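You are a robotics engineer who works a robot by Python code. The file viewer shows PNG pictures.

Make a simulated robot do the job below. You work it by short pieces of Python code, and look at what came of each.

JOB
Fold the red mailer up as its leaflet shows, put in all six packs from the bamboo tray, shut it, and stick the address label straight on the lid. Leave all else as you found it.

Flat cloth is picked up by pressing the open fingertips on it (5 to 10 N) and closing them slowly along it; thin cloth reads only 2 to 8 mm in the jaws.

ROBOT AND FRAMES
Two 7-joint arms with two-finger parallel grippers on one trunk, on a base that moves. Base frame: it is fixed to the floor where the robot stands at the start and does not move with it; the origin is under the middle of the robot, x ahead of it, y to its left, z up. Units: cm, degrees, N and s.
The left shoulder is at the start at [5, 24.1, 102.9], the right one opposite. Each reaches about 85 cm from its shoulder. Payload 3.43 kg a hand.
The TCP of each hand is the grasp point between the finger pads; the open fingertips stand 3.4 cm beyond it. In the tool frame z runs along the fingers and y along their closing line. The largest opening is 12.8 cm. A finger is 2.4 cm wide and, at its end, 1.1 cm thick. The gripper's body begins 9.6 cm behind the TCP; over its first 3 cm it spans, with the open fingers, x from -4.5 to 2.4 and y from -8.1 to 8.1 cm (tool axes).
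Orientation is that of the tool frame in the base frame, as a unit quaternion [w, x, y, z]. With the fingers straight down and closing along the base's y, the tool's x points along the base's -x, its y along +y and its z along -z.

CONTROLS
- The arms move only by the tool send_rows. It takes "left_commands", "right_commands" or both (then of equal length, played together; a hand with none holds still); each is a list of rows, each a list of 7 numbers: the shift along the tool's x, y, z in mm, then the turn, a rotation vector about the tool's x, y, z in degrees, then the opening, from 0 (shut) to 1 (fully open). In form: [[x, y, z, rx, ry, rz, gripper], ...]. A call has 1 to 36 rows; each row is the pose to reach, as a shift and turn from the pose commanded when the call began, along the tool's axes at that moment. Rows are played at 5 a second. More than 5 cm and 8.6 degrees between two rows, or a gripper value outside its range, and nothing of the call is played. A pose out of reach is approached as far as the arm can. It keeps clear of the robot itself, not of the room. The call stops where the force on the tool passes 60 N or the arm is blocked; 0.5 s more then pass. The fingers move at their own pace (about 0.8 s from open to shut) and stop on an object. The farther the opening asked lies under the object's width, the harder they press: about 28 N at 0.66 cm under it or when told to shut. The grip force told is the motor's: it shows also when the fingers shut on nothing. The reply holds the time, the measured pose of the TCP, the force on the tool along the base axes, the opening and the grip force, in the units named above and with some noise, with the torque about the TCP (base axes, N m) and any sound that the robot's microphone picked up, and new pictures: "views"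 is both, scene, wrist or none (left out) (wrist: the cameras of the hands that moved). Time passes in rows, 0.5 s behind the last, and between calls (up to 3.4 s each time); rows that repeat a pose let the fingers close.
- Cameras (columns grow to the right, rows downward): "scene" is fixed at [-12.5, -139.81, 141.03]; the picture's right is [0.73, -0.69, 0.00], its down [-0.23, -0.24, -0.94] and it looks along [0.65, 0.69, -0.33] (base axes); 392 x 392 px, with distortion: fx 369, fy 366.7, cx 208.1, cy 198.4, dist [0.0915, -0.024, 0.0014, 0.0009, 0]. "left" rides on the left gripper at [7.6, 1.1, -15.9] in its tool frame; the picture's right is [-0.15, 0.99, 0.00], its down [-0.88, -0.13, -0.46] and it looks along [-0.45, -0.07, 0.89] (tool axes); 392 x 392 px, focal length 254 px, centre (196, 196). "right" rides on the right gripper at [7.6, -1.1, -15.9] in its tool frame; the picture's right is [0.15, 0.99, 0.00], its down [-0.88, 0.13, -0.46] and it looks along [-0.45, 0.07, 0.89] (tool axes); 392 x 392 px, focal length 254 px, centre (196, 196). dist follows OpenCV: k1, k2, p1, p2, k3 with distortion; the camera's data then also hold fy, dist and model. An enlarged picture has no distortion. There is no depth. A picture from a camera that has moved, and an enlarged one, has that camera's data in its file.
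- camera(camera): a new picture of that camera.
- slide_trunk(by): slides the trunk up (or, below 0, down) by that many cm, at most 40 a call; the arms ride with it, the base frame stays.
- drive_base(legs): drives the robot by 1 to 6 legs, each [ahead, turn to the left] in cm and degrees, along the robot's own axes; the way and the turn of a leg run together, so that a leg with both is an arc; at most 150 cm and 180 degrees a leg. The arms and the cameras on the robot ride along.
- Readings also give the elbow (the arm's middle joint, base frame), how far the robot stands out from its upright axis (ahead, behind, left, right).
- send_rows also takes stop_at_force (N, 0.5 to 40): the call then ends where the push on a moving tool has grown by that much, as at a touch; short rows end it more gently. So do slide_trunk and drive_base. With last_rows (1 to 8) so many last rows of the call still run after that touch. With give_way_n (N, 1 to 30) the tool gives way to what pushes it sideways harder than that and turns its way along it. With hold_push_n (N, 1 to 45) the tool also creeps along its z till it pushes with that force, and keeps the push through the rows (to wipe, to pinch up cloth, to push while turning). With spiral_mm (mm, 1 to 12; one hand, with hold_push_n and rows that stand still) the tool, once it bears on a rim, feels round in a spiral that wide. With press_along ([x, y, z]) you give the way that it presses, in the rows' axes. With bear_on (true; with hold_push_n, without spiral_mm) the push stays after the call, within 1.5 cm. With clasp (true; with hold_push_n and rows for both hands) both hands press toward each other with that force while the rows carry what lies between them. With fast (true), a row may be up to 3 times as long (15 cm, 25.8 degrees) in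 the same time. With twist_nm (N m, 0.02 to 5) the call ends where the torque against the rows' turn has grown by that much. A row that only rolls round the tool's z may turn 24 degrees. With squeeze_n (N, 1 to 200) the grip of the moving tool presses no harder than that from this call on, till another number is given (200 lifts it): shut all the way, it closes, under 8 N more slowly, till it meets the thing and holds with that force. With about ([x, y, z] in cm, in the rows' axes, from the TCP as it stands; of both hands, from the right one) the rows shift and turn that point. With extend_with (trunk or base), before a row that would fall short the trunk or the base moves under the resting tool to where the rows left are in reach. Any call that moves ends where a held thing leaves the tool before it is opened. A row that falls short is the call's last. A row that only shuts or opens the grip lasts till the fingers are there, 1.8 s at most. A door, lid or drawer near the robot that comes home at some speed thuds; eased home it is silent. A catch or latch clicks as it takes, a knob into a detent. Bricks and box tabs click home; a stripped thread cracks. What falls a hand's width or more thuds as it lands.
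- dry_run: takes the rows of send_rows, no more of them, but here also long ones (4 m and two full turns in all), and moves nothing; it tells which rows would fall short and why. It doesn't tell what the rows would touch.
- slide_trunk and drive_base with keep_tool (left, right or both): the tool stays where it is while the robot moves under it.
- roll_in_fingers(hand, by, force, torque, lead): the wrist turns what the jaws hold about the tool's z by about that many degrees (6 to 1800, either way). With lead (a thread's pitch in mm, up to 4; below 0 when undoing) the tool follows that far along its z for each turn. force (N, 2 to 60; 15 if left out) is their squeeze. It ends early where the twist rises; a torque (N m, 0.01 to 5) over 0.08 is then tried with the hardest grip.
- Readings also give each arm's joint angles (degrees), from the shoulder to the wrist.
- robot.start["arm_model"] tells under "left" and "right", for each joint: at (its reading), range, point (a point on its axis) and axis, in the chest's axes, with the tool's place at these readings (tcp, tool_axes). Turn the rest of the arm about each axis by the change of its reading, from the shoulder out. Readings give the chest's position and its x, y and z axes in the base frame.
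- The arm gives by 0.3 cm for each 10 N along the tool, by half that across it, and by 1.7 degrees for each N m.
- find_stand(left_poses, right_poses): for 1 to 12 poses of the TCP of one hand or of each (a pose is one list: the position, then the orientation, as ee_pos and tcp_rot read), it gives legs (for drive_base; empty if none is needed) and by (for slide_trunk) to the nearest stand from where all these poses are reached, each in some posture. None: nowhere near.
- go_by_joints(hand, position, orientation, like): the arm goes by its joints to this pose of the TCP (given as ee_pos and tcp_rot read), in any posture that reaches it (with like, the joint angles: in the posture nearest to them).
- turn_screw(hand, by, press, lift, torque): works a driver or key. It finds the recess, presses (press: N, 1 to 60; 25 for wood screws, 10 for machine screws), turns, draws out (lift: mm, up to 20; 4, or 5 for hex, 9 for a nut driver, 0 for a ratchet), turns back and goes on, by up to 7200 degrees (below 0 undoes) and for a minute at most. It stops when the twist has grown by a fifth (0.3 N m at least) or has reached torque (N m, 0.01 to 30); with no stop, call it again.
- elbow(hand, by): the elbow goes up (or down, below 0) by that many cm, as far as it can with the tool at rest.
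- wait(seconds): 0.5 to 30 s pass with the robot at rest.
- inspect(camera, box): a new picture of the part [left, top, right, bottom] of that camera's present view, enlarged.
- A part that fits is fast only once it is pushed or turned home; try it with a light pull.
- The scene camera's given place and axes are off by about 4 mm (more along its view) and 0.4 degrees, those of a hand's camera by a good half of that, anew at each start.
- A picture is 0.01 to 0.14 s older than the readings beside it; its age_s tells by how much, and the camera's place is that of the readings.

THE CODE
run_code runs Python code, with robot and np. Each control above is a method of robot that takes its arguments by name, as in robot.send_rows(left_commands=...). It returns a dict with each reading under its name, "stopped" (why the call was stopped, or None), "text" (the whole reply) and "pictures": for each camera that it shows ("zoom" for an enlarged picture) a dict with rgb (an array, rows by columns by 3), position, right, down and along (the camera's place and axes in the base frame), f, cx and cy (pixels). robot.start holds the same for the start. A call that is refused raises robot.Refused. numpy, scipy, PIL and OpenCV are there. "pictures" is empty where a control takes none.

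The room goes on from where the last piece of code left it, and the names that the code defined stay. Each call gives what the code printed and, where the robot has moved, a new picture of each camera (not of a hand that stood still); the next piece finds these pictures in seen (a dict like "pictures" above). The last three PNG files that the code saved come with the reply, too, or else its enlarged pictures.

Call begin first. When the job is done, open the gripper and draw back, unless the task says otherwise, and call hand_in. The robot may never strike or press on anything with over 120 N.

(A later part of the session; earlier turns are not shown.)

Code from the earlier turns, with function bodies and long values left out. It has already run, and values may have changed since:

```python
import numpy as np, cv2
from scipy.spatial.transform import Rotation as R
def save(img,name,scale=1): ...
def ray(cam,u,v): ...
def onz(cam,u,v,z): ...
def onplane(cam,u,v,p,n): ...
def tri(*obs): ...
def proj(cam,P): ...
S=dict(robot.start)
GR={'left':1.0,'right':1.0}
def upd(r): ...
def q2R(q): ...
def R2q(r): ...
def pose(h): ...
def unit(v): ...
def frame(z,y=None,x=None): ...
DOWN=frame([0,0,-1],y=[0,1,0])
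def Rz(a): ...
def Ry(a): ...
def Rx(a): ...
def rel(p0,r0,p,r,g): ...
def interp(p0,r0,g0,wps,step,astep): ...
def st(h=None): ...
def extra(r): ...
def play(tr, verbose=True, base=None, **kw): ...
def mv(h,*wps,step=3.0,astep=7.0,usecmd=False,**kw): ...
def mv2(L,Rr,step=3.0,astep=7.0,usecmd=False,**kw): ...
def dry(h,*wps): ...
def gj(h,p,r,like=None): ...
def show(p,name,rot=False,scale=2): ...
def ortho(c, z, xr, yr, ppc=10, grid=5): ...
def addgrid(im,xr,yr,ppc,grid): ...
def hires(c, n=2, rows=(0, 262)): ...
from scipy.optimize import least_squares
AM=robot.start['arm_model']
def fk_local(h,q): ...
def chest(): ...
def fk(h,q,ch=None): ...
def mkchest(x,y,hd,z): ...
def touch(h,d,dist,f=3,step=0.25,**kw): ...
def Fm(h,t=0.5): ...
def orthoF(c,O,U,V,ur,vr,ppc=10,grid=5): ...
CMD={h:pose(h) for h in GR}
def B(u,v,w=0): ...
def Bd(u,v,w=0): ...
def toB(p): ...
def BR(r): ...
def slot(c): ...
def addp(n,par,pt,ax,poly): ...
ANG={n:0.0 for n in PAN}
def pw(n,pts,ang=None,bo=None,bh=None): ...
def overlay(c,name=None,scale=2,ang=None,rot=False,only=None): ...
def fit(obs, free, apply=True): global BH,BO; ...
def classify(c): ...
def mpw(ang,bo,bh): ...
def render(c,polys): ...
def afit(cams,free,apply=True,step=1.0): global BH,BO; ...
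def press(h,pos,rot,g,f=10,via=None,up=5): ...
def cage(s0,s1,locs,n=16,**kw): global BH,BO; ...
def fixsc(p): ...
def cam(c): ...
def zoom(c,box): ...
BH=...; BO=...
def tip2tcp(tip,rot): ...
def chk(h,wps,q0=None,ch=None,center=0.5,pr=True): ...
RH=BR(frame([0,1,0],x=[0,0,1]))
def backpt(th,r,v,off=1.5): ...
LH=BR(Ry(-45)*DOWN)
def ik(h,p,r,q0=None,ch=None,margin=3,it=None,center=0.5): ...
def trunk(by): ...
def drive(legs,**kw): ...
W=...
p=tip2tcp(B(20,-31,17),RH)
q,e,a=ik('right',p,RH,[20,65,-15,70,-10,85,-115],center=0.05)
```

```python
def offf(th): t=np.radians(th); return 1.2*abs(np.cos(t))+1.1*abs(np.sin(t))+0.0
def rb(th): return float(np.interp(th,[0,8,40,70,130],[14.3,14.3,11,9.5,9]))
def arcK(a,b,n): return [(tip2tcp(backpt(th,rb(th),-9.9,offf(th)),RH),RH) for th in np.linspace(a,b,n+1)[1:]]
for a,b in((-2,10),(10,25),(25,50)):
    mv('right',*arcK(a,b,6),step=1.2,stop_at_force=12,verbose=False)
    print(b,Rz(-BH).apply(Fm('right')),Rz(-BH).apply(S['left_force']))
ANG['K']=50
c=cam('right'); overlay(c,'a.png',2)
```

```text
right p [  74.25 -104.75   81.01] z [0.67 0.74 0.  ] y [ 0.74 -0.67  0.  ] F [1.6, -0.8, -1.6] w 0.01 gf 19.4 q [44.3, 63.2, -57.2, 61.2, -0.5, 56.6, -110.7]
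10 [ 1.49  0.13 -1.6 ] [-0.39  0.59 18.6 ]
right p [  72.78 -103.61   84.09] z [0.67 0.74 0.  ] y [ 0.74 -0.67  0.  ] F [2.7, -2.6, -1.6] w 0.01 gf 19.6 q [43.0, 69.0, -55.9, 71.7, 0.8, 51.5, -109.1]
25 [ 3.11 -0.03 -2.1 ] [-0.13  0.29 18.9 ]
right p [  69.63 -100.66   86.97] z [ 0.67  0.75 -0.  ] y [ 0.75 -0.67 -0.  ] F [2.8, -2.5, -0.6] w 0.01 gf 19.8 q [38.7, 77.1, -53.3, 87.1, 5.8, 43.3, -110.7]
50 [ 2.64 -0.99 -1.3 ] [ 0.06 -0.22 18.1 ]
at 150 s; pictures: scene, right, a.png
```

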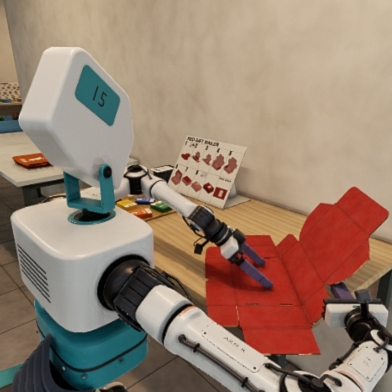

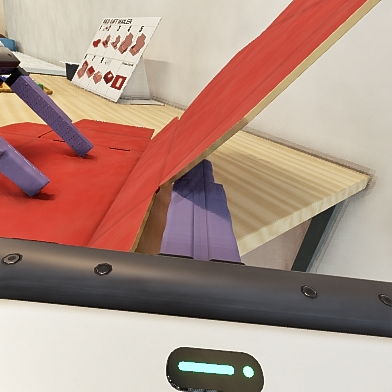

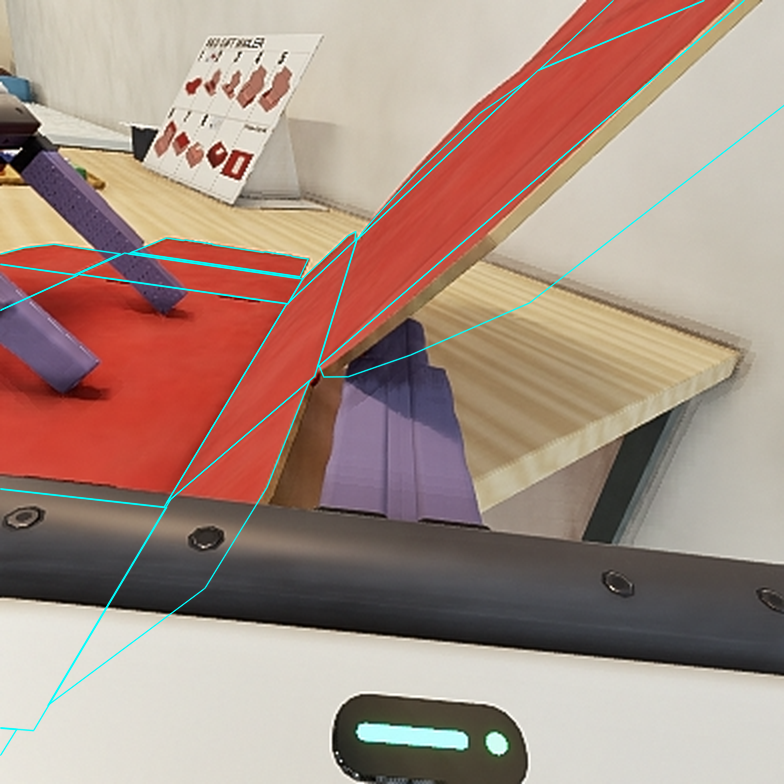

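```python
def poseK(th,r=10.6,tilt=8,extra_off=0):
    t=np.radians(th); n=np.array([-np.sin(t),0,np.cos(t)])
    rot=BR(frame(np.array([0,1,0])+np.tan(np.radians(tilt))*n,x=[0,0,1]))
    return (tip2tcp(backpt(th,r,-9.9,offf(th)+extra_off),rot),rot)
for a,b in((50,70),(70,95)):
    mv('right',*[poseK(t) for t in np.linspace(a,b,7)[1:]],step=1.2,stop_at_force=12,verbose=False)
    print(b,Rz(-BH).apply(Fm('right')),Rz(-BH).apply(S['left_force']))
ANG['K']=95
SB=[170,100,392,392]
z=zoom('scene',[170,120,392,342]); afit([z],['K','lid'],apply=False); im1=overlay(z,None,1.3)
mv('right',*[poseK(t) for t in np.linspace(95,45,11)[1:]],step=1.2,verbose=False)
robot.wait(seconds=2)
ANG['K']=70
z=zoom('scene',[170,120,392,342]); afit([z],['K','lid']); im2=overlay(z,None,1.3)
save(np.hstack([im1,im2]),'a.png')
```

```text
right p [ 68.03 -99.05  89.25] z [0.57 0.82 0.05] y [ 0.82 -0.57  0.  ] F [-0.6, -2.1, -3.6] w 0.01 gf 19.9 q [40.5, 76.5, -52.8, 86.3, 3.6, 51.3, -107.7]
70 [ 1.64 -1.08 -3.  ] [-0.28 -1.19 18.6 ]
right p [ 64.26 -95.59  90.77] z [ 0.56  0.83 -0.02] y [ 0.83 -0.56 -0.  ] F [2.2, -0.8, -2.5] w 0.01 gf 19.6 q [38.5, 85.1, -52.3, 100.9, 5.3, 43.3, -107.0]
95 [ 2.83  1.19 -2.  ] [ 0.11  0.77 19.6 ]
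fit 3186 -> 1218.0 BO [ 66.18 -79.67  80.  ] BH -41.88 {'K': np.float64(94.7), 'lid': np.float64(5.2)}
right p [  70.42 -101.43   85.95] z [0.58 0.81 0.1 ] y [ 0.81 -0.58  0.  ] F [-0.2, 0.7, -0.1] w 0.01 gf 18.9 q [41.8, 69.1, -55.5, 73.1, 5.2, 58.4, -112.0]
fit 11206 -> 1077.0 BO [ 66.18 -79.67  80.  ] BH -41.88 {'K': np.float64(52.4), 'lid': np.float64(0.3)}
at 160 s; pictures: scene, right, a.png
```

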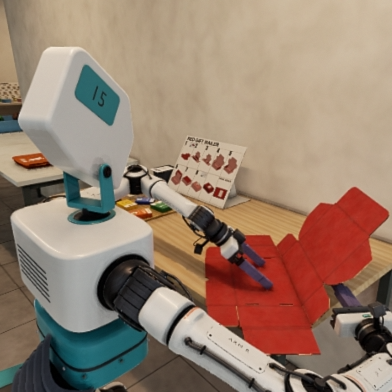

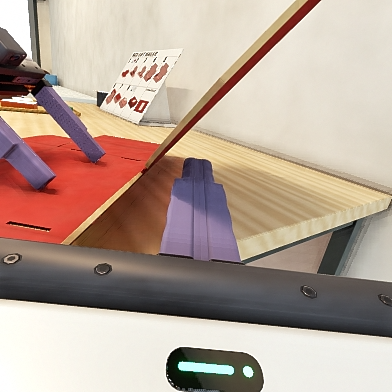

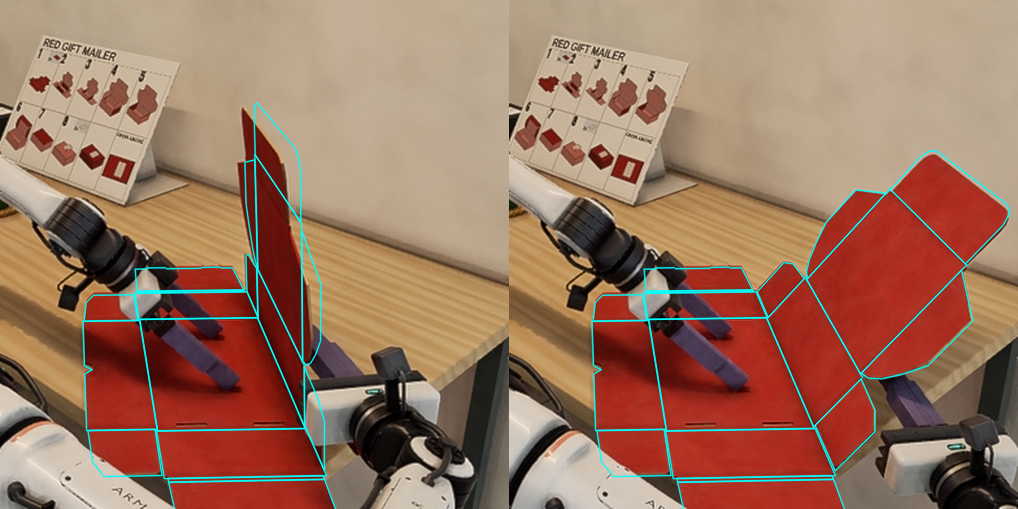

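```python
mv('right',poseK(51),verbose=False)
p,r=pose('left'); mv('left',(p+[0,0,1.5],None),step=0.5,verbose=False)
LH=BR(Ry(-52)*DOWN)
press('left',tip2tcp(B(-2,1,1.25),LH),LH,0.9,20,up=2)
z=zoom('scene',[170,120,392,342]); afit([z],['x','y','h','K'],apply=False)
def foldK(a,b,n=None):
    n=n or max(2,int(abs(b-a)/5))
    return mv('right',*[poseK(t) for t in np.linspace(a,b,n+1)[1:]],step=1.5,verbose=False)
foldK(51,110); print(Rz(-BH).apply(Fm('right')))
foldK(110,125); print(Rz(-BH).apply(Fm('right')),S['left_force'])
ANG['K']=125
z=zoom('scene',[170,120,392,342]); im1=overlay(z,None,1.3)
foldK(125,68); robot.wait(seconds=2)
ANG['K']=85
z=zoom('scene',[170,120,392,342]); afit([z],['K']); im2=overlay(z,None,1.3)
save(np.hstack([im1,im2]),'a.png')
```

```text
right p [  70.14 -100.94   86.82] z [0.58 0.81 0.09] y [ 0.81 -0.59  0.  ] F [-0.6, -0.1, 0.3] w 0.01 gf 19.6 q [41.8, 71.0, -55.2, 76.4, 5.3, 56.2, -111.2]
left p [ 65.96 -78.4   83.82] z [ 0.53 -0.47 -0.71] y [0.67 0.75 0.  ] F [0.3, -0.3, 1.0] w 11.5 gf 0.0 q [100.9, 11.4, -101.5, 100.4, -121.2, 52.2, -116.0]
left p [ 63.38 -75.82  84.12] z [ 0.58 -0.53 -0.61] y [ 0.67  0.74 -0.  ] F [-0.7, 0.2, 0.7] w 11.5 gf 0.1 q [98.5, 19.0, -101.9, 113.8, -137.2, 53.5, -105.0]
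STOPPED stopped in row 6 (left hand): the force on the tool changed by as much as was asked; the commanded pose now lies on the row's line, as far along as the tool got
left p [ 63.44 -75.83  83.33] z [ 0.58 -0.53 -0.61] y [ 0.67  0.74 -0.  ] F [0.8, -0.3, -0.6] w 11.5 gf 0.1 q [97.5, 18.9, -102.4, 113.7, -138.7, 53.5, -104.6]
>> left joints allow a turn about the tool's z of: [130.0, -330.0]
left p [ 63.61 -76.02  83.27] z [ 0.6  -0.54 -0.59] y [0.67 0.75 0.  ] F [0.4, -0.1, 18.7] w 11.5 gf 0.0 q [96.2, 18.7, -102.3, 113.9, -142.0, 53.9, -103.0]
fit 1077 -> 971.0 BO [ 66.43 -79.54  80.  ] BH -42.22 {'K': np.float64(52.0)}
right p [ 62.42 -94.28  90.76] z [ 0.57  0.82 -0.05] y [ 0.82 -0.57 -0.  ] F [3.5, -0.7, -0.5] w 0.01 gf 19.3 q [38.7, 89.3, -54.5, 107.9, 9.3, 38.7, -110.5]
[ 1.7   1.25 -0.5 ]
right p [ 60.48 -92.29  89.86] z [ 0.58  0.81 -0.08] y [ 0.82 -0.58  0.01] F [0.6, -2.8, -0.2] w 0.01 gf 19.6 q [37.4, 92.4, -55.9, 114.6, 12.6, 33.9, -115.3]
[ 2.85 -0.93  0.7 ] [0.3, 1.1, 20.2]
right p [ 68.06 -99.28  89.12] z [0.56 0.83 0.05] y [ 0.83 -0.56  0.  ] F [0.7, -0.1, -0.1] w 0.01 gf 19.0 q [40.7, 75.9, -52.9, 85.1, 3.3, 52.3, -107.5]
fit 2711 -> 1224.0 BO [ 66.18 -79.67  80.  ] BH -41.88 {'K': np.float64(82.4)}
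at 174 s; pictures: scene, right, left, a.png
```

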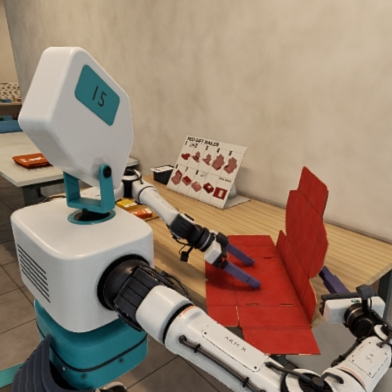

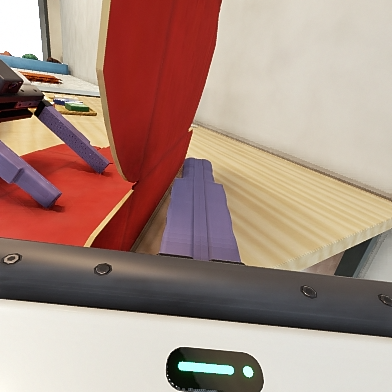

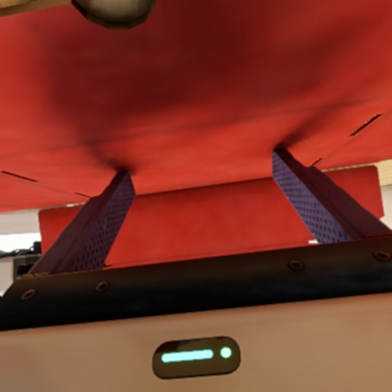

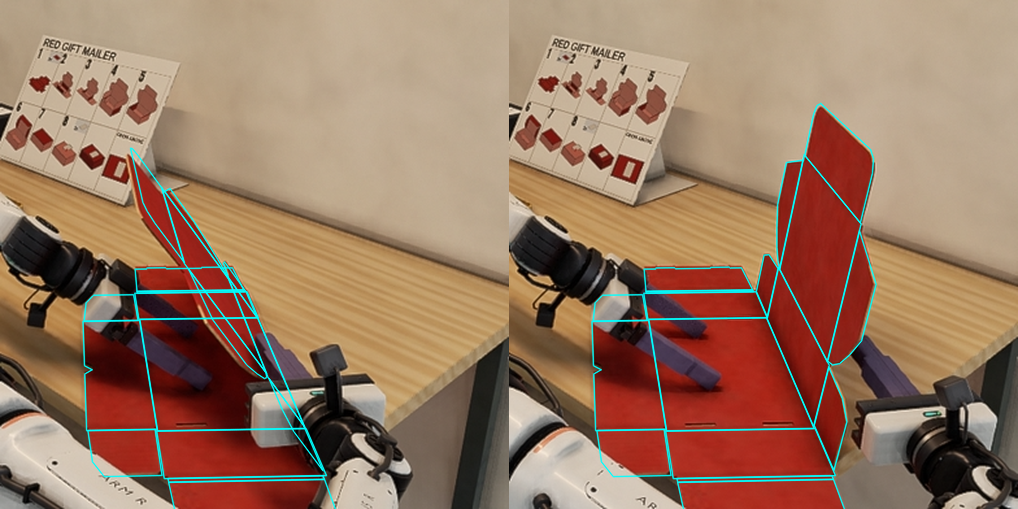

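```python
robot.wait(seconds=20)
z=zoom('scene',[170,120,392,342]); afit([z],['K'])
foldK(68,133); print(Rz(-BH).apply(Fm('right')),S['left_force'])
ANG['K']=133
z=zoom('scene',[170,120,392,342]); im1=overlay(z,None,1.3)
foldK(133,72); robot.wait(seconds=2)
ANG['K']=90
z=zoom('scene',[170,120,392,342]); afit([z],['K']); im2=overlay(z,None,1.3)
save(np.hstack([im1,im2]),'a.png')
```

```text
fit 1230 -> 1225.0 BO [ 66.18 -79.67  80.  ] BH -41.88 {'K': np.float64(82.5)}
right p [ 59.76 -91.51  89.2 ] z [ 0.59  0.8  -0.1 ] y [ 0.8  -0.59  0.  ] F [2.9, -1.4, -0.6] w 0.01 gf 19.4 q [34.6, 93.9, -54.9, 118.1, 16.0, 30.8, -119.1]
[3.59 0.94 0.7 ] [0.1, 0.3, 20.9]
right p [ 67.42 -98.7   89.34] z [0.56 0.82 0.04] y [ 0.83 -0.56  0.  ] F [0.1, 0.1, 0.5] w 0.01 gf 19.5 q [41.2, 77.7, -54.1, 87.9, 4.7, 50.8, -108.3]
fit 5821 -> 1262.0 BO [ 66.18 -79.67  80.  ] BH -41.88 {'K': np.float64(96.3)}
at 203 s; pictures: scene, right, a.png
```

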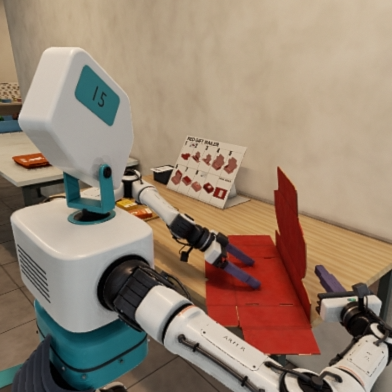

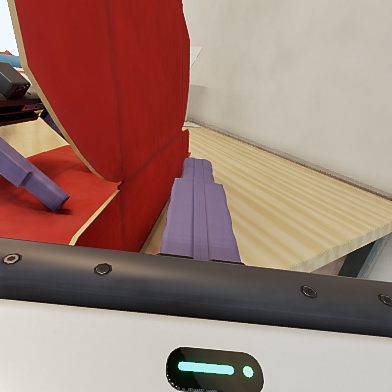

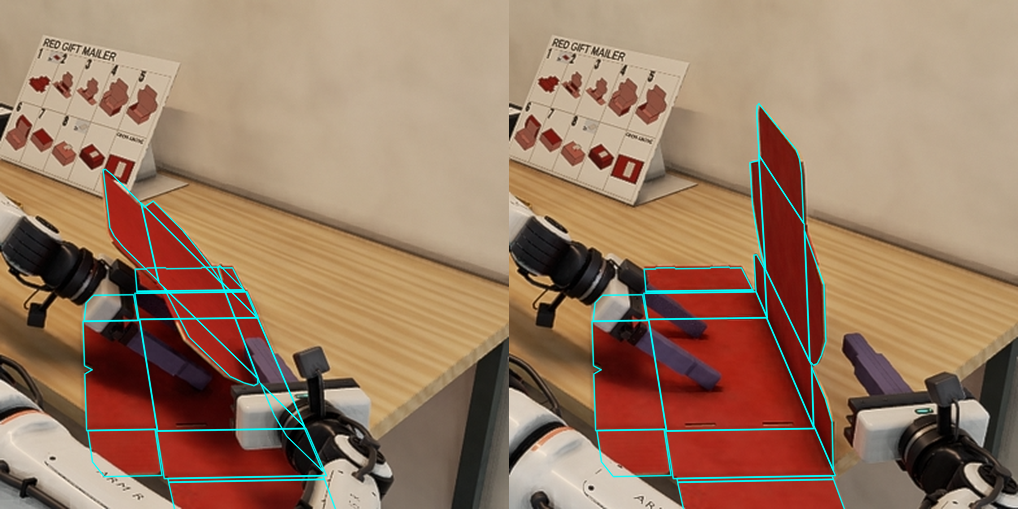

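```python
p,r=pose('right'); mv('right',(p+Bd(0,-15,0),None),(tip2tcp(B(10,-27,12),RH),RH),step=2,verbose=False)
p,r=pose('left'); mv('left',(p+[0,0,2],None),(p+Bd(-8,6,12),None),([52,-56,104],Rz(-30)*Ry(-25)*DOWN,1.0),step=2,verbose=False)
drive([[-10,0]])
L=hires('left',2); A=hires('right',2); z=zoom('scene',[170,120,392,342])
afit([L,A,z],['x','y','h','K'])
save(np.hstack([overlay(L,None,.7),overlay(A,None,.7)]),'a.png')
B0,H0=BO.copy(),BH; B1,H1=np.array([53.5,-66,80.]),-1.
GK=frame([0,1,0],x=[-np.sin(np.radians(5)),0,np.cos(np.radians(5))])
W=[]
for s in np.linspace(0,1,5):
    o=B0+(B1-B0)*s;h=H0+(H1-H0)*s; rot=Rz(h)*GK; W.append((tip2tcp(o+Rz(h).apply([8.1,-9.7,6.3]),rot),rot))
chk('right',W,center=0.1);
```

```text
right p [  53.48 -109.03   92.05] z [0.66 0.75 0.  ] y [ 0.75 -0.66 -0.  ] F [-1.0, -0.1, -0.2] w 0.01 gf 19.4 q [30.6, 111.8, -67.3, 100.1, 33.2, 67.7, -129.3]
left p [ 52.4  -56.12 103.49] z [ 0.34 -0.19 -0.92] y [0.5  0.86 0.01] F [-0.2, -1.0, 0.4] w 12.81 gf 0.0 q [132.4, 40.8, -86.6, 116.0, -65.0, 87.7, -129.7]
 [4.4, -65.55, -1.0] [4.85, -65.19, 100.64]
fit 5114 -> 3942.0 BO [ 66.49 -79.59  80.  ] BH -42.23 {'K': np.float64(96.7)}
[ 63.7 -94.7  86.3] [  56   70  -72   87   11   35 -121] OK elb [  19. -118.   94.]
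[ 63.2 -91.6  86.3] [  61   65  -76   81    4   45 -115] OK elb [  22. -117.   94.]
[ 62.7 -88.   86.3] [  65   58  -79   74    0   55 -111] OK elb [  25. -115.   93.]
[ 62.1 -83.8  86.3] [  68   51  -81   66   -4   65 -109] OK elb [  29. -112.   93.]
[ 61.4 -79.2  86.3] [  71   41  -82   58   -6   74 -107] OK elb [  32. -109.   93.]
at 211 s; pictures: scene, right, left, a.png
```

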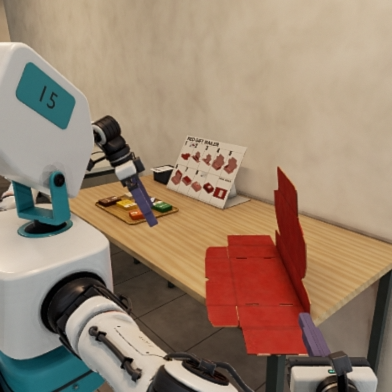

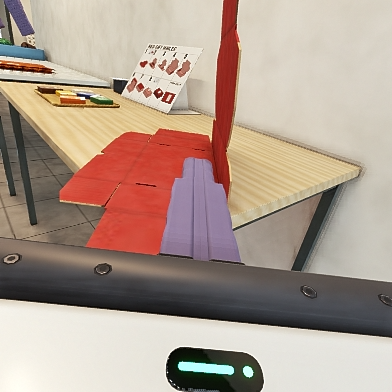

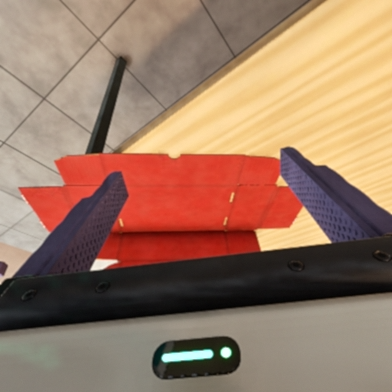

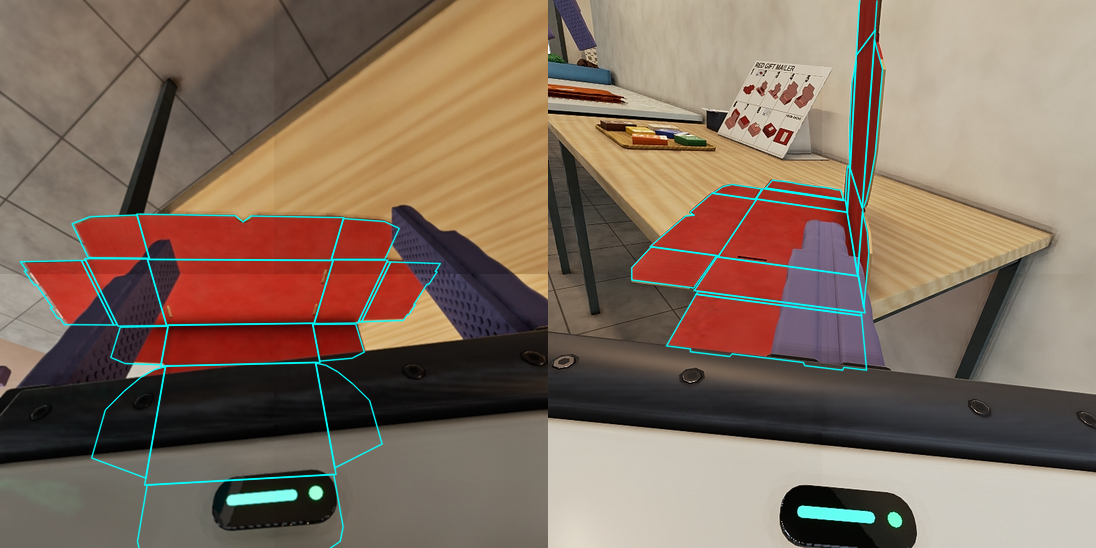

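```python
GK=frame([0,1,-np.tan(np.radians(8))],x=[-np.sin(np.radians(6)),0,np.cos(np.radians(6))])
rot=BR(GK); uK=8.7-6.4*np.sin(np.radians(6.5))
mv('left',([46,-36,106],Rz(-25)*Ry(-15)*DOWN),verbose=False)
mv('right',(tip2tcp(B(uK,-25,9.0),rot),rot,0.4),(None,None,None,3),step=2,verbose=False)
mv('right',(tip2tcp(B(uK,-9.8,6.6),rot),rot),step=1.5,stop_at_force=5,verbose=False)
```

```text
left p [ 45.83 -36.16 106.18] z [ 0.24 -0.11 -0.97] y [0.42 0.91 0.  ] F [0.6, -0.3, -0.1] w 12.81 gf 0.1 q [132.0, 61.1, -88.3, 101.3, -66.1, 108.4, -157.1]
right p [  53.4  -105.87   89.52] z [ 0.67  0.73 -0.14] y [ 0.74 -0.66  0.1 ] F [0.2, 0.9, 0.8] w 5.08 gf 0.0 q [27.9, 95.4, -47.1, 94.1, 10.1, 48.3, -114.6]
right p [ 63.57 -94.65  87.2 ] z [ 0.67  0.73 -0.14] y [ 0.74 -0.66  0.1 ] F [0.1, -0.8, -0.5] w 5.08 gf 0.1 q [44.3, 69.1, -49.8, 91.0, -25.1, 32.0, -89.0]
at 223 s; pictures: scene, right, left
```

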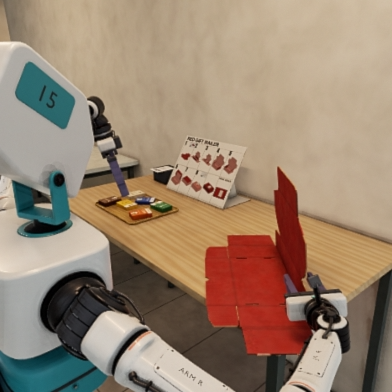

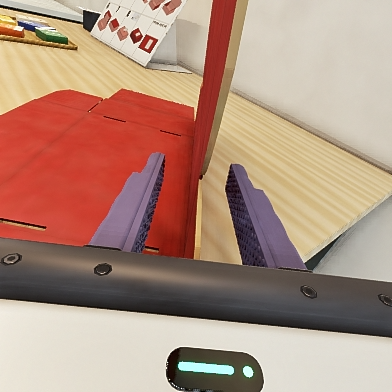

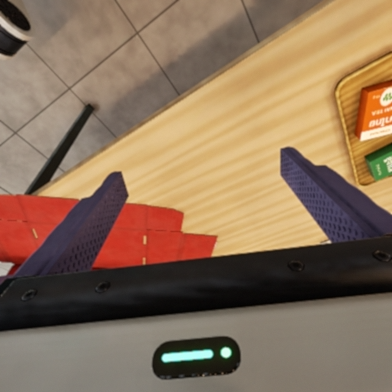

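```python
def grip(h,g,n=3,**kw):
    return mv(h,(None,None,g,n),usecmd=True,verbose=False,**kw)
grip('right',0.0,6,squeeze_n=20)
p,r=pose('right'); loc=toB(p); rl=Rz(-BH)*r
B0,H0=BO.copy(),BH
W=[]
for s in np.linspace(0,1,25)[1:]:
    o=B0+(B1-B0)*s;h=H0+(H1-H0)*s; W.append((o+Rz(h).apply(loc)+[0,0,0.1],Rz(h)*rl))
r=mv('right',*W,step=1.5,stop_at_force=12,verbose=False)
if not r['stopped']: BO,BH=B1.copy(),H1
```

```text
right p [ 63.6  -94.68  87.2 ] z [ 0.67  0.73 -0.14] y [ 0.75 -0.66  0.11] F [-0.1, 0.7, 1.4] w 0.27 gf 17.3 q [44.3, 68.8, -49.7, 90.5, -25.2, 32.7, -89.5]
right p [ 61.27 -79.35  87.34] z [ 0.02  0.99 -0.14] y [ 0.99 -0.    0.11] F [0.3, 0.1, -1.0] w 0.27 gf 17.5 q [62.0, 40.1, -56.6, 62.9, -34.1, 74.6, -91.7]
at 233 s; pictures: scene, right
```

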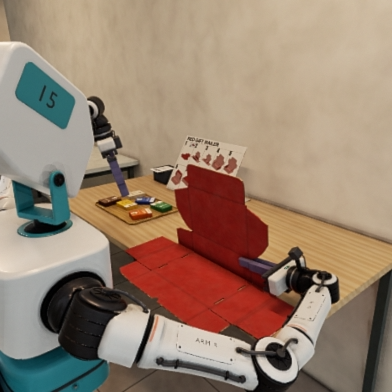

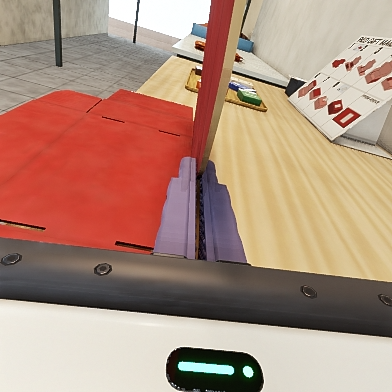

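```python
grip('right',0.3,3)
p,r=pose('right'); mv('right',(p-r.apply([0,0,15]),None),step=2,verbose=False)
mv('left',([44,-58,106],BR(Ry(-8)*DOWN),1.0),verbose=False)
L=hires('left',2); A=hires('right',2); z=zoom('scene',[100,140,320,360])
afit([L,A,z],['x','y','h','K'])
save(np.hstack([overlay(L,None,.7),overlay(z,None,1.4)]),'a.png')
def poseF(th,r=6.4,tilt=9,v=-9.9,gap=0):
    t=np.radians(th); d=np.array([-np.cos(t),0,np.sin(t)]); n=np.array([np.sin(t),0,np.cos(t)])
    tr=np.radians(np.clip(th,0,90)); x=np.array([-np.cos(tr),0,np.sin(tr)])
    e=t-tr; off=1.1*abs(np.cos(e))+1.2*abs(np.sin(e))+0.15+gap
    rot=BR(frame(np.array([0,1,0])+np.tan(np.radians(tilt))*n,x=x))
    return tip2tcp(B(*(np.array([-8.7,v,0.15])+r*d-off*n)),rot),rot
chk('right',[poseF(0,v=-24,gap=2)]+[poseF(t) for t in (0,45,90,130)],center=0.1);
```

```text
right p [ 61.27 -79.35  87.35] z [ 0.02  0.99 -0.14] y [ 0.99 -0.    0.11] F [-0.3, 0.1, 0.3] w 3.88 gf 0.0 q [62.0, 40.1, -56.6, 62.9, -34.1, 74.6, -91.7]
right p [ 60.96 -94.1   89.58] z [ 0.02  0.99 -0.14] y [ 0.99 -0.    0.11] F [-0.4, 0.4, 0.2] w 3.88 gf 0.2 q [68.4, 43.6, -53.6, 39.3, -33.8, 99.6, -97.1]
left p [ 44.11 -57.94 105.99] z [ 0.14  0.   -0.99] y [0.01 1.   0.  ] F [-0.4, 0.0, 0.6] w 12.81 gf 0.1 q [134.8, 24.2, -92.7, 92.5, -55.8, 100.9, -109.0]
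fit 16762 -> 9264.0 BO [ 53.42 -66.18  80.  ] BH -0.53 {'K': np.float64(94.6)}
[ 38.1 -93.4  76.4] [  -1   24   24   86  -56  112 -169] FAIL 0.6 2.6 elb [  10. -103.   73.]
[ 38.2 -79.3  78.4] [  -4   12   14  104  -66   99 -166] OK elb [  9. -96.  70.]
[ 38.8 -79.3  83.4] [  -7   20   12  116  -63   84 -114] OK elb [   7. -100.   72.]
[ 42.8 -79.3  86.6] [  1  32   5 117 -63  73 -62] OK elb [  12. -106.   75.]
[ 47.  -79.4  86.5] [ 14  34  -1 109 -66  76 -59] OK elb [  17. -107.   76.]
at 239 s; pictures: scene, right, left, a.png
```

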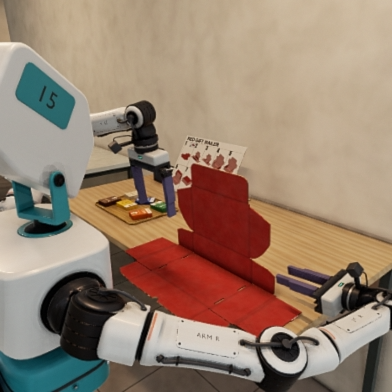

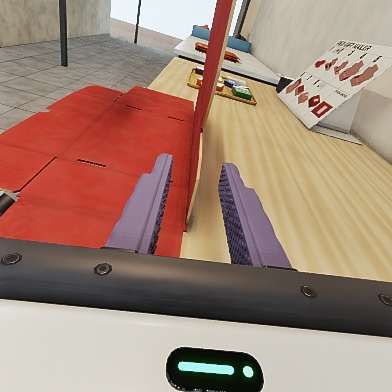

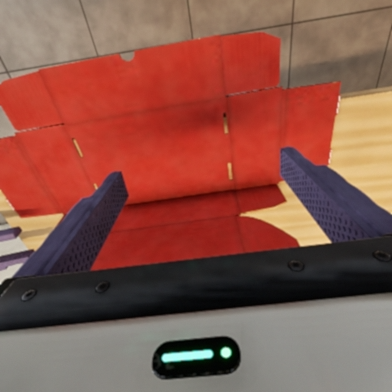

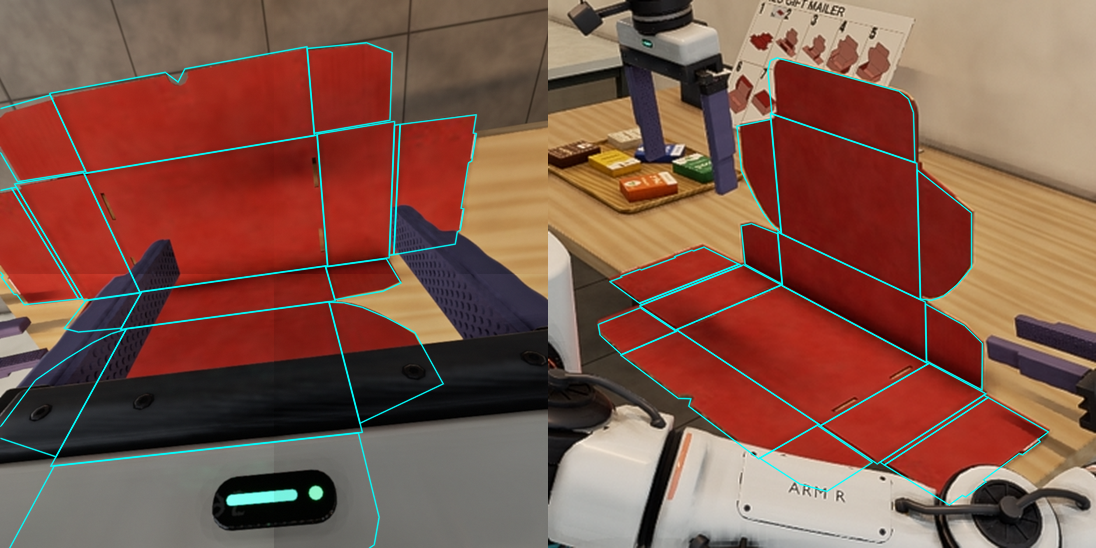

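```python
def support(rot,n,w=0.0):
    M=rot.as_matrix(); return 1.2*abs(M[:,0]@n)+(1.1+w/2)*abs(M[:,1]@n)
RF=BR(frame([0.5,0.866,0],x=[0,0,1]))
def poseF(th,r=6.0,v=-8.5,gap=0):
    t=np.radians(th); d=np.array([-np.cos(t),0,np.sin(t)]); n=np.array([np.sin(t),0,np.cos(t)])
    off=support(RF,Bd(*n))+0.05+gap
    return tip2tcp(B(*(np.array([-8.7,v,0.15])+r*d-off*n)),RF),RF
LH=BR(Ry(-8)*DOWN)
press('left',tip2tcp(B(0.8,0,0.45),LH),LH,0.9,24,up=6)
pre=[(tip2tcp(B(0,-27,12),RF),RF,0.0),(tip2tcp(B(-20,-22,9),RF),RF),(tip2tcp(B(-20.5,-22,-2.5),RF),RF),(tip2tcp(B(-15,-12,-2.5),RF),RF),poseF(0,gap=1)]
chk('right',pre+[poseF(t) for t in (45,90,130)],center=0.1);
dry('right',*pre,*[poseF(t) for t in (20,45,70,90,110,130)])
```

```text
left p [ 53.72 -66.38  84.33] z [ 0.13 -0.   -0.99] y [ 0.01  1.   -0.  ] F [-0.5, -0.3, -0.7] w 11.5 gf 0.0 q [112.1, 9.2, -106.3, 84.1, -74.0, 78.0, -108.4]
STOPPED stopped in row 5 (left hand): the force on the tool changed by as much as was asked; the commanded pose now lies on the row's line, as far along as the tool got
left p [ 53.93 -66.32  83.82] z [ 0.13 -0.   -0.99] y [ 0.01  1.   -0.  ] F [-0.5, -0.4, 0.9] w 11.5 gf 0.2 q [111.6, 9.2, -106.6, 84.3, -74.5, 77.6, -108.3]
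>> left joints allow a turn about the tool's z of: [60.0, -300.0]
left p [ 53.92 -66.32  83.79] z [ 0.14 -0.   -0.99] y [0.01 1.   0.  ] F [-1.7, 2.7, 24.8] w 11.5 gf 0.0 q [111.4, 9.1, -106.6, 84.1, -74.8, 77.5, -108.3]
[ 51.4 -96.1  92. ] [  54   89  -70  102   10   49 -111] OK elb [  11. -120.  100.]
[ 31.5 -90.9  89. ] [  57  120 -100  135   18   53 -141] OK elb [  -3. -117.  108.]
[ 31.  -90.9  77.5] [  52  100 -115  121   26   57 -165] OK elb [   5. -120.  103.]
[ 36.6 -81.   77.5] [ -16   81  -37  128   31   33 -169] OK elb [   9. -120.   95.]
[ 36.9 -77.5  77.9] [ -12   74  -39  131   28   24 -168] OK elb [   8. -119.   91.]
[ 37.6 -77.5  83.3] [ -17   80  -27  138   37   20 -169] OK elb [   9. -120.   95.]
[ 41.9 -77.5  86.2] [   4   79  -36  136   29   15 -151] OK elb [  11. -120.   94.]
[ 45.6 -77.5  85.7] [  21   75  -49  129   19   15 -139] OK elb [  13. -119.   92.]
every row is in reach
at 243 s; pictures: scene, left
```

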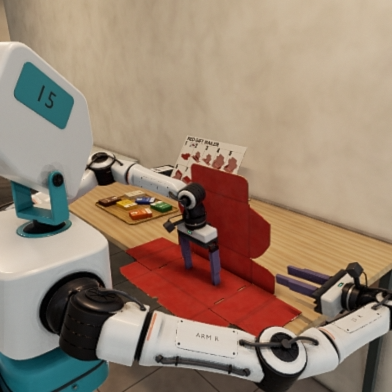

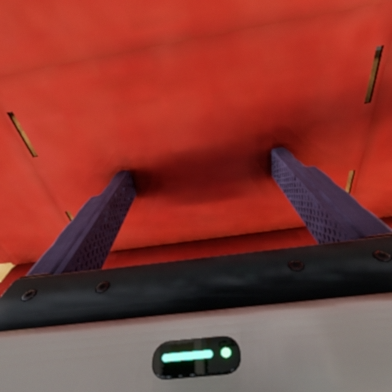

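```python
p,r=pose('right')
mv('right',(p+[0,-3,2],None),*pre[:3],step=2.5,verbose=False)
print(S['right_elbow'])
mv('right',*pre[3:],step=1.5,stop_at_force=6,verbose=False)
print(S['right_elbow'])
```

```text
right p [ 30.9  -90.81  77.65] z [0.51 0.86 0.  ] y [ 0.86 -0.51 -0.  ] F [-0.7, 0.3, 0.5] w 0.0 gf 15.2 q [26.9, 99.9, -92.9, 121.8, 31.0, 59.1, -170.0]
[7.2, -120.48, 103.53]
right p [ 34.96 -84.32  77.53] z [ 0.51  0.86 -0.  ] y [ 0.86 -0.51 -0.  ] F [-1.2, 0.8, -1.0] w 0.0 gf 15.1 q [35.5, 90.7, -94.1, 127.2, 37.3, 43.5, -173.6]
[9.58, -120.56, 99.18]
at 252 s; pictures: scene, right
```

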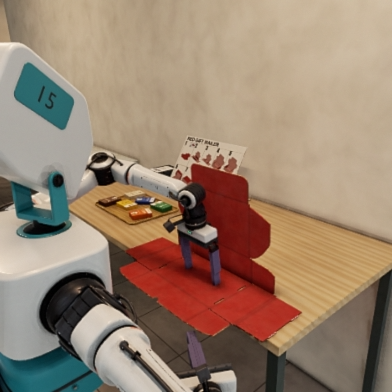

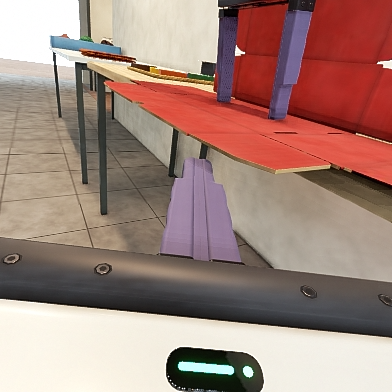

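```python
def extra(r):
    keys=('clock','left_','right_','trunk travel','robot x','stands out','chest ')
    ls=[l for l in r['text'].split('\n') if not l.startswith(keys) and 'joints allow a turn' not in l and not l.startswith('stopped in')]
    return ' | '.join(ls)
def play(tr,verbose=True,base=None,**kw):
    n=max(len(v) for v in tr.values())
    tr={h:v+[v[-1]]*(n-len(v)) for h,v in tr.items()}
    cur={h:(base[h] if base and h in base else pose(h)) for h in tr}
    i=0
    while i<n:
        j=min(n,i+36)
        args={h+'_commands':[rel(*cur[h],*w) for w in tr[h][i:j]] for h in tr}
        r=upd(robot.send_rows(**args,**kw))
        for h in tr: GR[h]=tr[h][j-1][2]; cur[h]=tr[h][j-1][:2]; CMD[h]=cur[h]
        e=extra(r)
        if e: print('>>',e)
        if r['stopped'] or 'out of reach' in e:
            if r['stopped']: print('STOPPED',r['stopped'][:110])
            else: r['stopped']='reach'
            for h in tr: CMD[h]=pose(h)
            break
        i=j
    return r
def st(h=None):
    for a in ([h] if h else ['left','right']):
        p,r=pose(a)
        print(a[0].upper(),'tipB',toB(p+r.apply([0,0,3.4])),'p',p.round(1),'F',S[a+'_force'],'w',S[a+'_width'],'q',np.round(S[a+'_joint angles']).astype(int).tolist())
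def elbow(h,by):
    r=upd(robot.elbow(hand=h,by=float(by))); print(extra(r),S[h+'_elbow']); st(h)
elbow('right',-14)
mv('right',*pre[3:],step=1.5,stop_at_force=6)
print(S['right_elbow'])
```

```text
right hand out of reach, approached as far as the arm can: row 1 [9.58, -120.56, 99.18]
R tipB [-16.59 -15.37  -2.49] p [ 35.  -84.3  77.5] F [0.2, -0.5, -0.4] w 0.0 q [36, 91, -94, 127, 37, 44, -174]
>> right hand out of reach, approached as far as the arm can: row 1 (row 1: joint 7 at its end (1 is at the shoulder); short by 1.2 cm and 0.0 degrees)
R tipB [-16.6  -15.37  -2.49] p [ 35.  -84.3  77.5] F [-0.1, 0.6, -0.2] w 0.0 q [36, 91, -94, 127, 37, 44, -174]
[9.58, -120.56, 99.18]
at 253 s; pictures: scene
```

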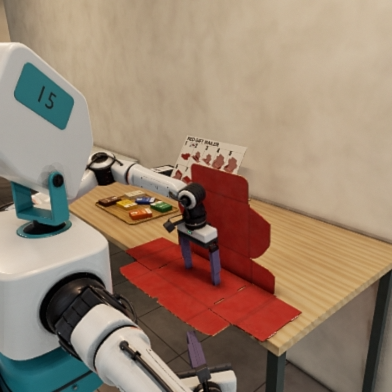

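```python
p,r=pose('right')
mv('right',(p+[-2,-2,-1],r*Rz(25)))
elbow('right',-16)
mv('right',(None,RF))
print(S['right_elbow'])
```

```text
R tipB [-18.62 -17.3   -3.29] p [ 32.9 -86.2  76.7] F [0.7, -0.1, -0.5] w 0.0 q [32, 93, -95, 125, 35, 49, -149]
right hand out of reach, approached as far as the arm can: row 1 [8.57, -120.41, 100.32]
R tipB [-18.61 -17.27  -3.29] p [ 32.9 -86.2  76.7] F [-0.3, 0.1, 0.0] w 0.0 q [32, 93, -95, 125, 35, 49, -149]
R tipB [-18.46 -17.3   -3.21] p [ 33.1 -86.2  76.8] F [0.1, 0.7, -2.1] w 0.0 q [34, 93, -97, 125, 35, 49, -174]
[8.95, -120.38, 100.24]
at 257 s; pictures: scene, right
```

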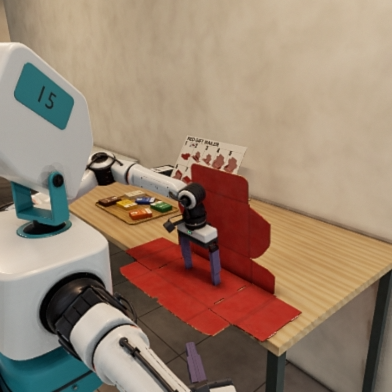

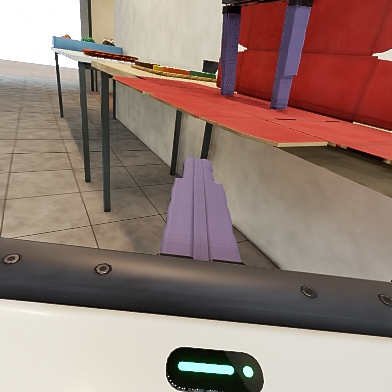

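```python
def poseF(th,r=6.0,v=-8.5,gap=0):
    t=np.radians(th); d=np.array([-np.cos(t),0,np.sin(t)]); n=np.array([np.sin(t),0,np.cos(t)])
    rot=RF*Rz(float(np.interp(th,[30,80],[28,0])))
    off=support(rot,Bd(*n))+0.05+gap
    return tip2tcp(B(*(np.array([-8.7,v,0.15])+r*d-off*n)),rot),rot
mv('right',(None,RF*Rz(28)))
r=mv('right',poseF(0,gap=1.2),step=1.5,stop_at_force=6)
def foldF(a,b,**kw):
    n=max(2,int(abs(b-a)/5))
    return mv('right',*[poseF(t) for t in np.linspace(a,b,n+1)[1:]],step=1.5,**kw)
if not r['stopped']:
    foldF(-5,60); print(Rz(-BH).apply(Fm('right')),S['left_force'],S['right_elbow'])
dry('right',*[poseF(t) for t in (70,80,90,110,130)])
```

```text
R tipB [-18.46 -17.3   -3.17] p [ 33.1 -86.2  76.8] F [0.5, 0.0, 0.3] w 0.0 q [32, 93, -95, 125, 34, 49, -145]
R tipB [-14.78  -8.45  -2.88] p [ 36.8 -77.4  77.1] F [-0.4, 0.8, 1.0] w 0.0 q [33, 79, -89, 130, 51, 32, -160]
R tipB [-13.1   -8.63   4.41] p [ 38.5 -77.6  84.4] F [-2.8, -1.0, -6.3] w 0.0 q [38, 86, -80, 139, 54, 23, -169]
[-1.1  -0.21 -3.9 ] [-1.3, 2.9, 23.3] [11.6, -120.1, 97.47]
every row is in reach
at 266 s; pictures: scene, right
```

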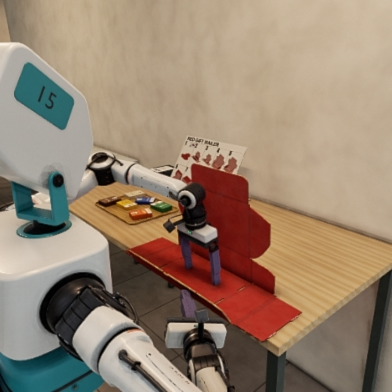

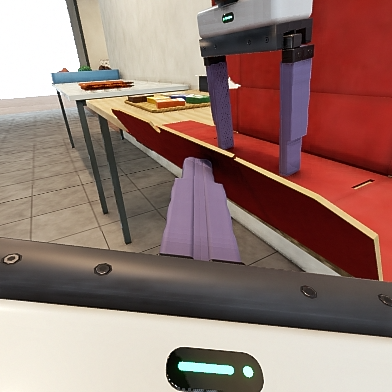

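```python
r=foldF(60,95); print(Rz(-BH).apply(Fm('right')))
if not r['stopped']:
    r=foldF(95,122); print(Rz(-BH).apply(Fm('right')))
    ANG['F']=122; z=zoom('scene',[100,140,320,360]); im1=overlay(z,None,1.3)
    foldF(122,72); ANG['F']=85
    z=zoom('scene',[100,140,320,360]); A=cam('right'); afit([z,A],['F']); im2=overlay(z,None,1.3)
    save(np.hstack([im1,im2]),'a.png'); overlay(A,'b.png',2)
```

```text
R tipB [-9.37 -8.31  6.39] p [ 42.3 -77.3  86.4] F [-4.3, 0.8, -4.4] w 0.0 q [43, 83, -77, 135, 48, 19, -167]
[-3.1  -0.43 -4.7 ]
R tipB [-6.98 -8.52  6.3 ] p [ 44.7 -77.6  86.3] F [-4.8, 0.6, -2.2] w 0.0 q [46, 79, -77, 131, 43, 18, -160]
[-5.41  0.85 -1.5 ]
R tipB [-11.51  -8.73   5.16] p [ 40.1 -77.7  85.2] F [0.6, -0.1, -0.6] w 0.0 q [37, 85, -76, 138, 54, 21, -172]
fit 3435 -> 2903.0 BO [ 53.42 -66.18  80.  ] BH -0.53 {'F': np.float64(75.0)}
at 273 s; pictures: scene, right, a.png, b.png
```

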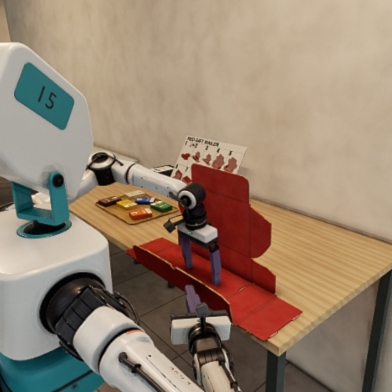

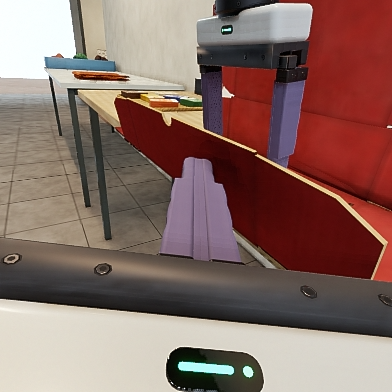

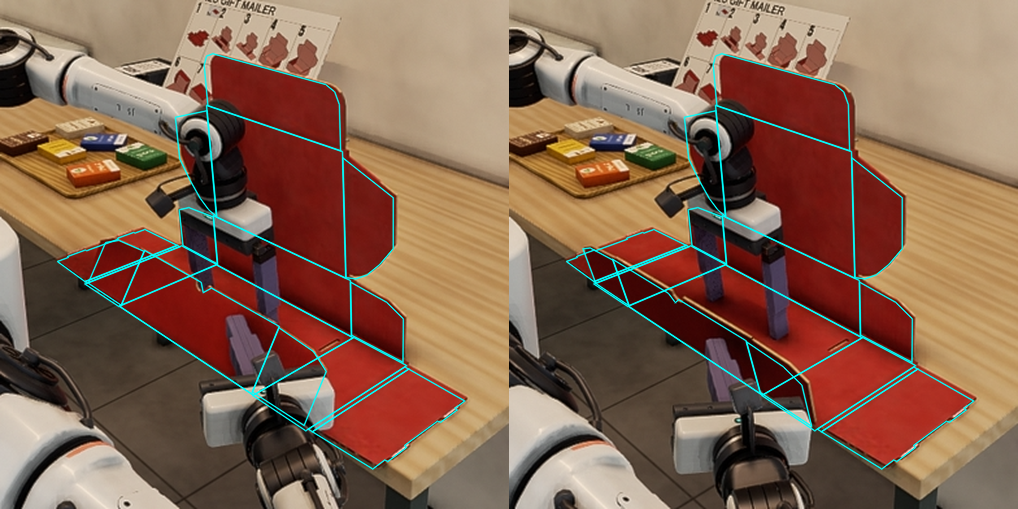

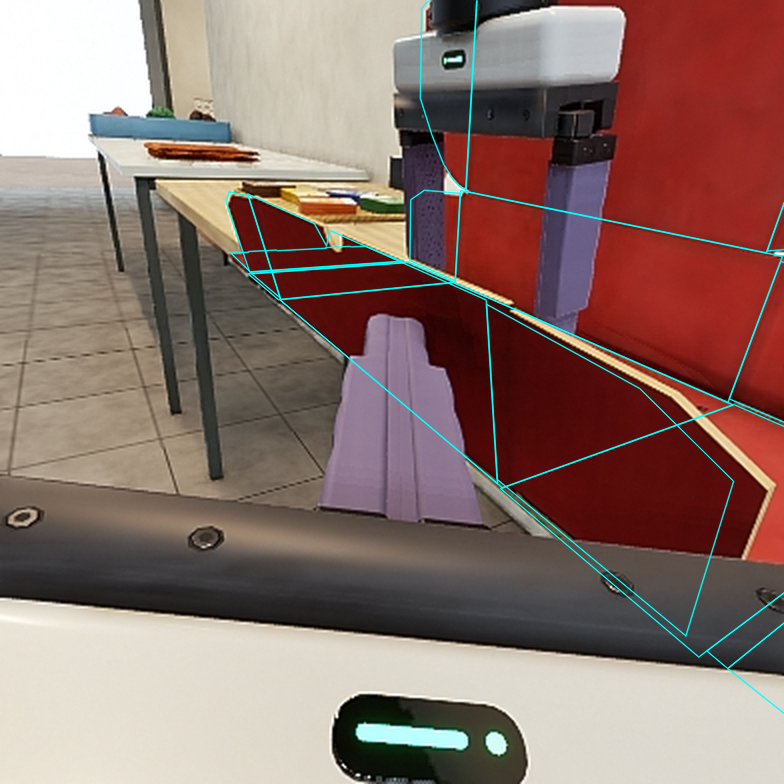

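```python
fit([(A,'eFR',(-15.25,-21.3),(769/2,490/2)),(A,'eFR',(-16.45,-18.8),(690/2,402/2)),(A,'F',(-17,-13.1),(513/2,304/2)),(z,'eFR',(-15.25,-21.3),((809-509)/1.3,382/1.3))],['F'])
tF=122+ (90-ANG['F'])*0.95; print(tF)
foldF(72,tF); print(Rz(-BH).apply(Fm('right')))
foldF(tF,80); p,r=pose('right'); mv('right',(p+[-1,-1,0],None))
ANG['F']=90
z=zoom('scene',[130,220,270,360]); A=cam('right'); overlay(z,'a.png',2); overlay(A,'b.png',2)
```

```text
{'F': 82.61} res cm [0.62 0.89 0.44 0.22]
129.01990082559658
R tipB [-6.47 -8.18  5.73] p [ 45.2 -77.2  85.7] F [-7.1, 0.7, -1.5] w 0.0 q [46, 78, -76, 130, 41, 18, -158]
[-6.01  0.74 -1.9 ]
R tipB [-10.48  -8.64   5.89] p [ 41.1 -77.6  85.9] F [-0.2, -0.1, 0.0] w 0.0 q [36, 84, -72, 137, 52, 20, -173]
R tipB [-11.57  -9.74   5.95] p [ 40.  -78.7  86. ] F [-0.4, 0.5, 0.2] w 0.0 q [35, 87, -73, 138, 49, 23, -172]
at 279 s; pictures: scene, right, a.png, b.png
```

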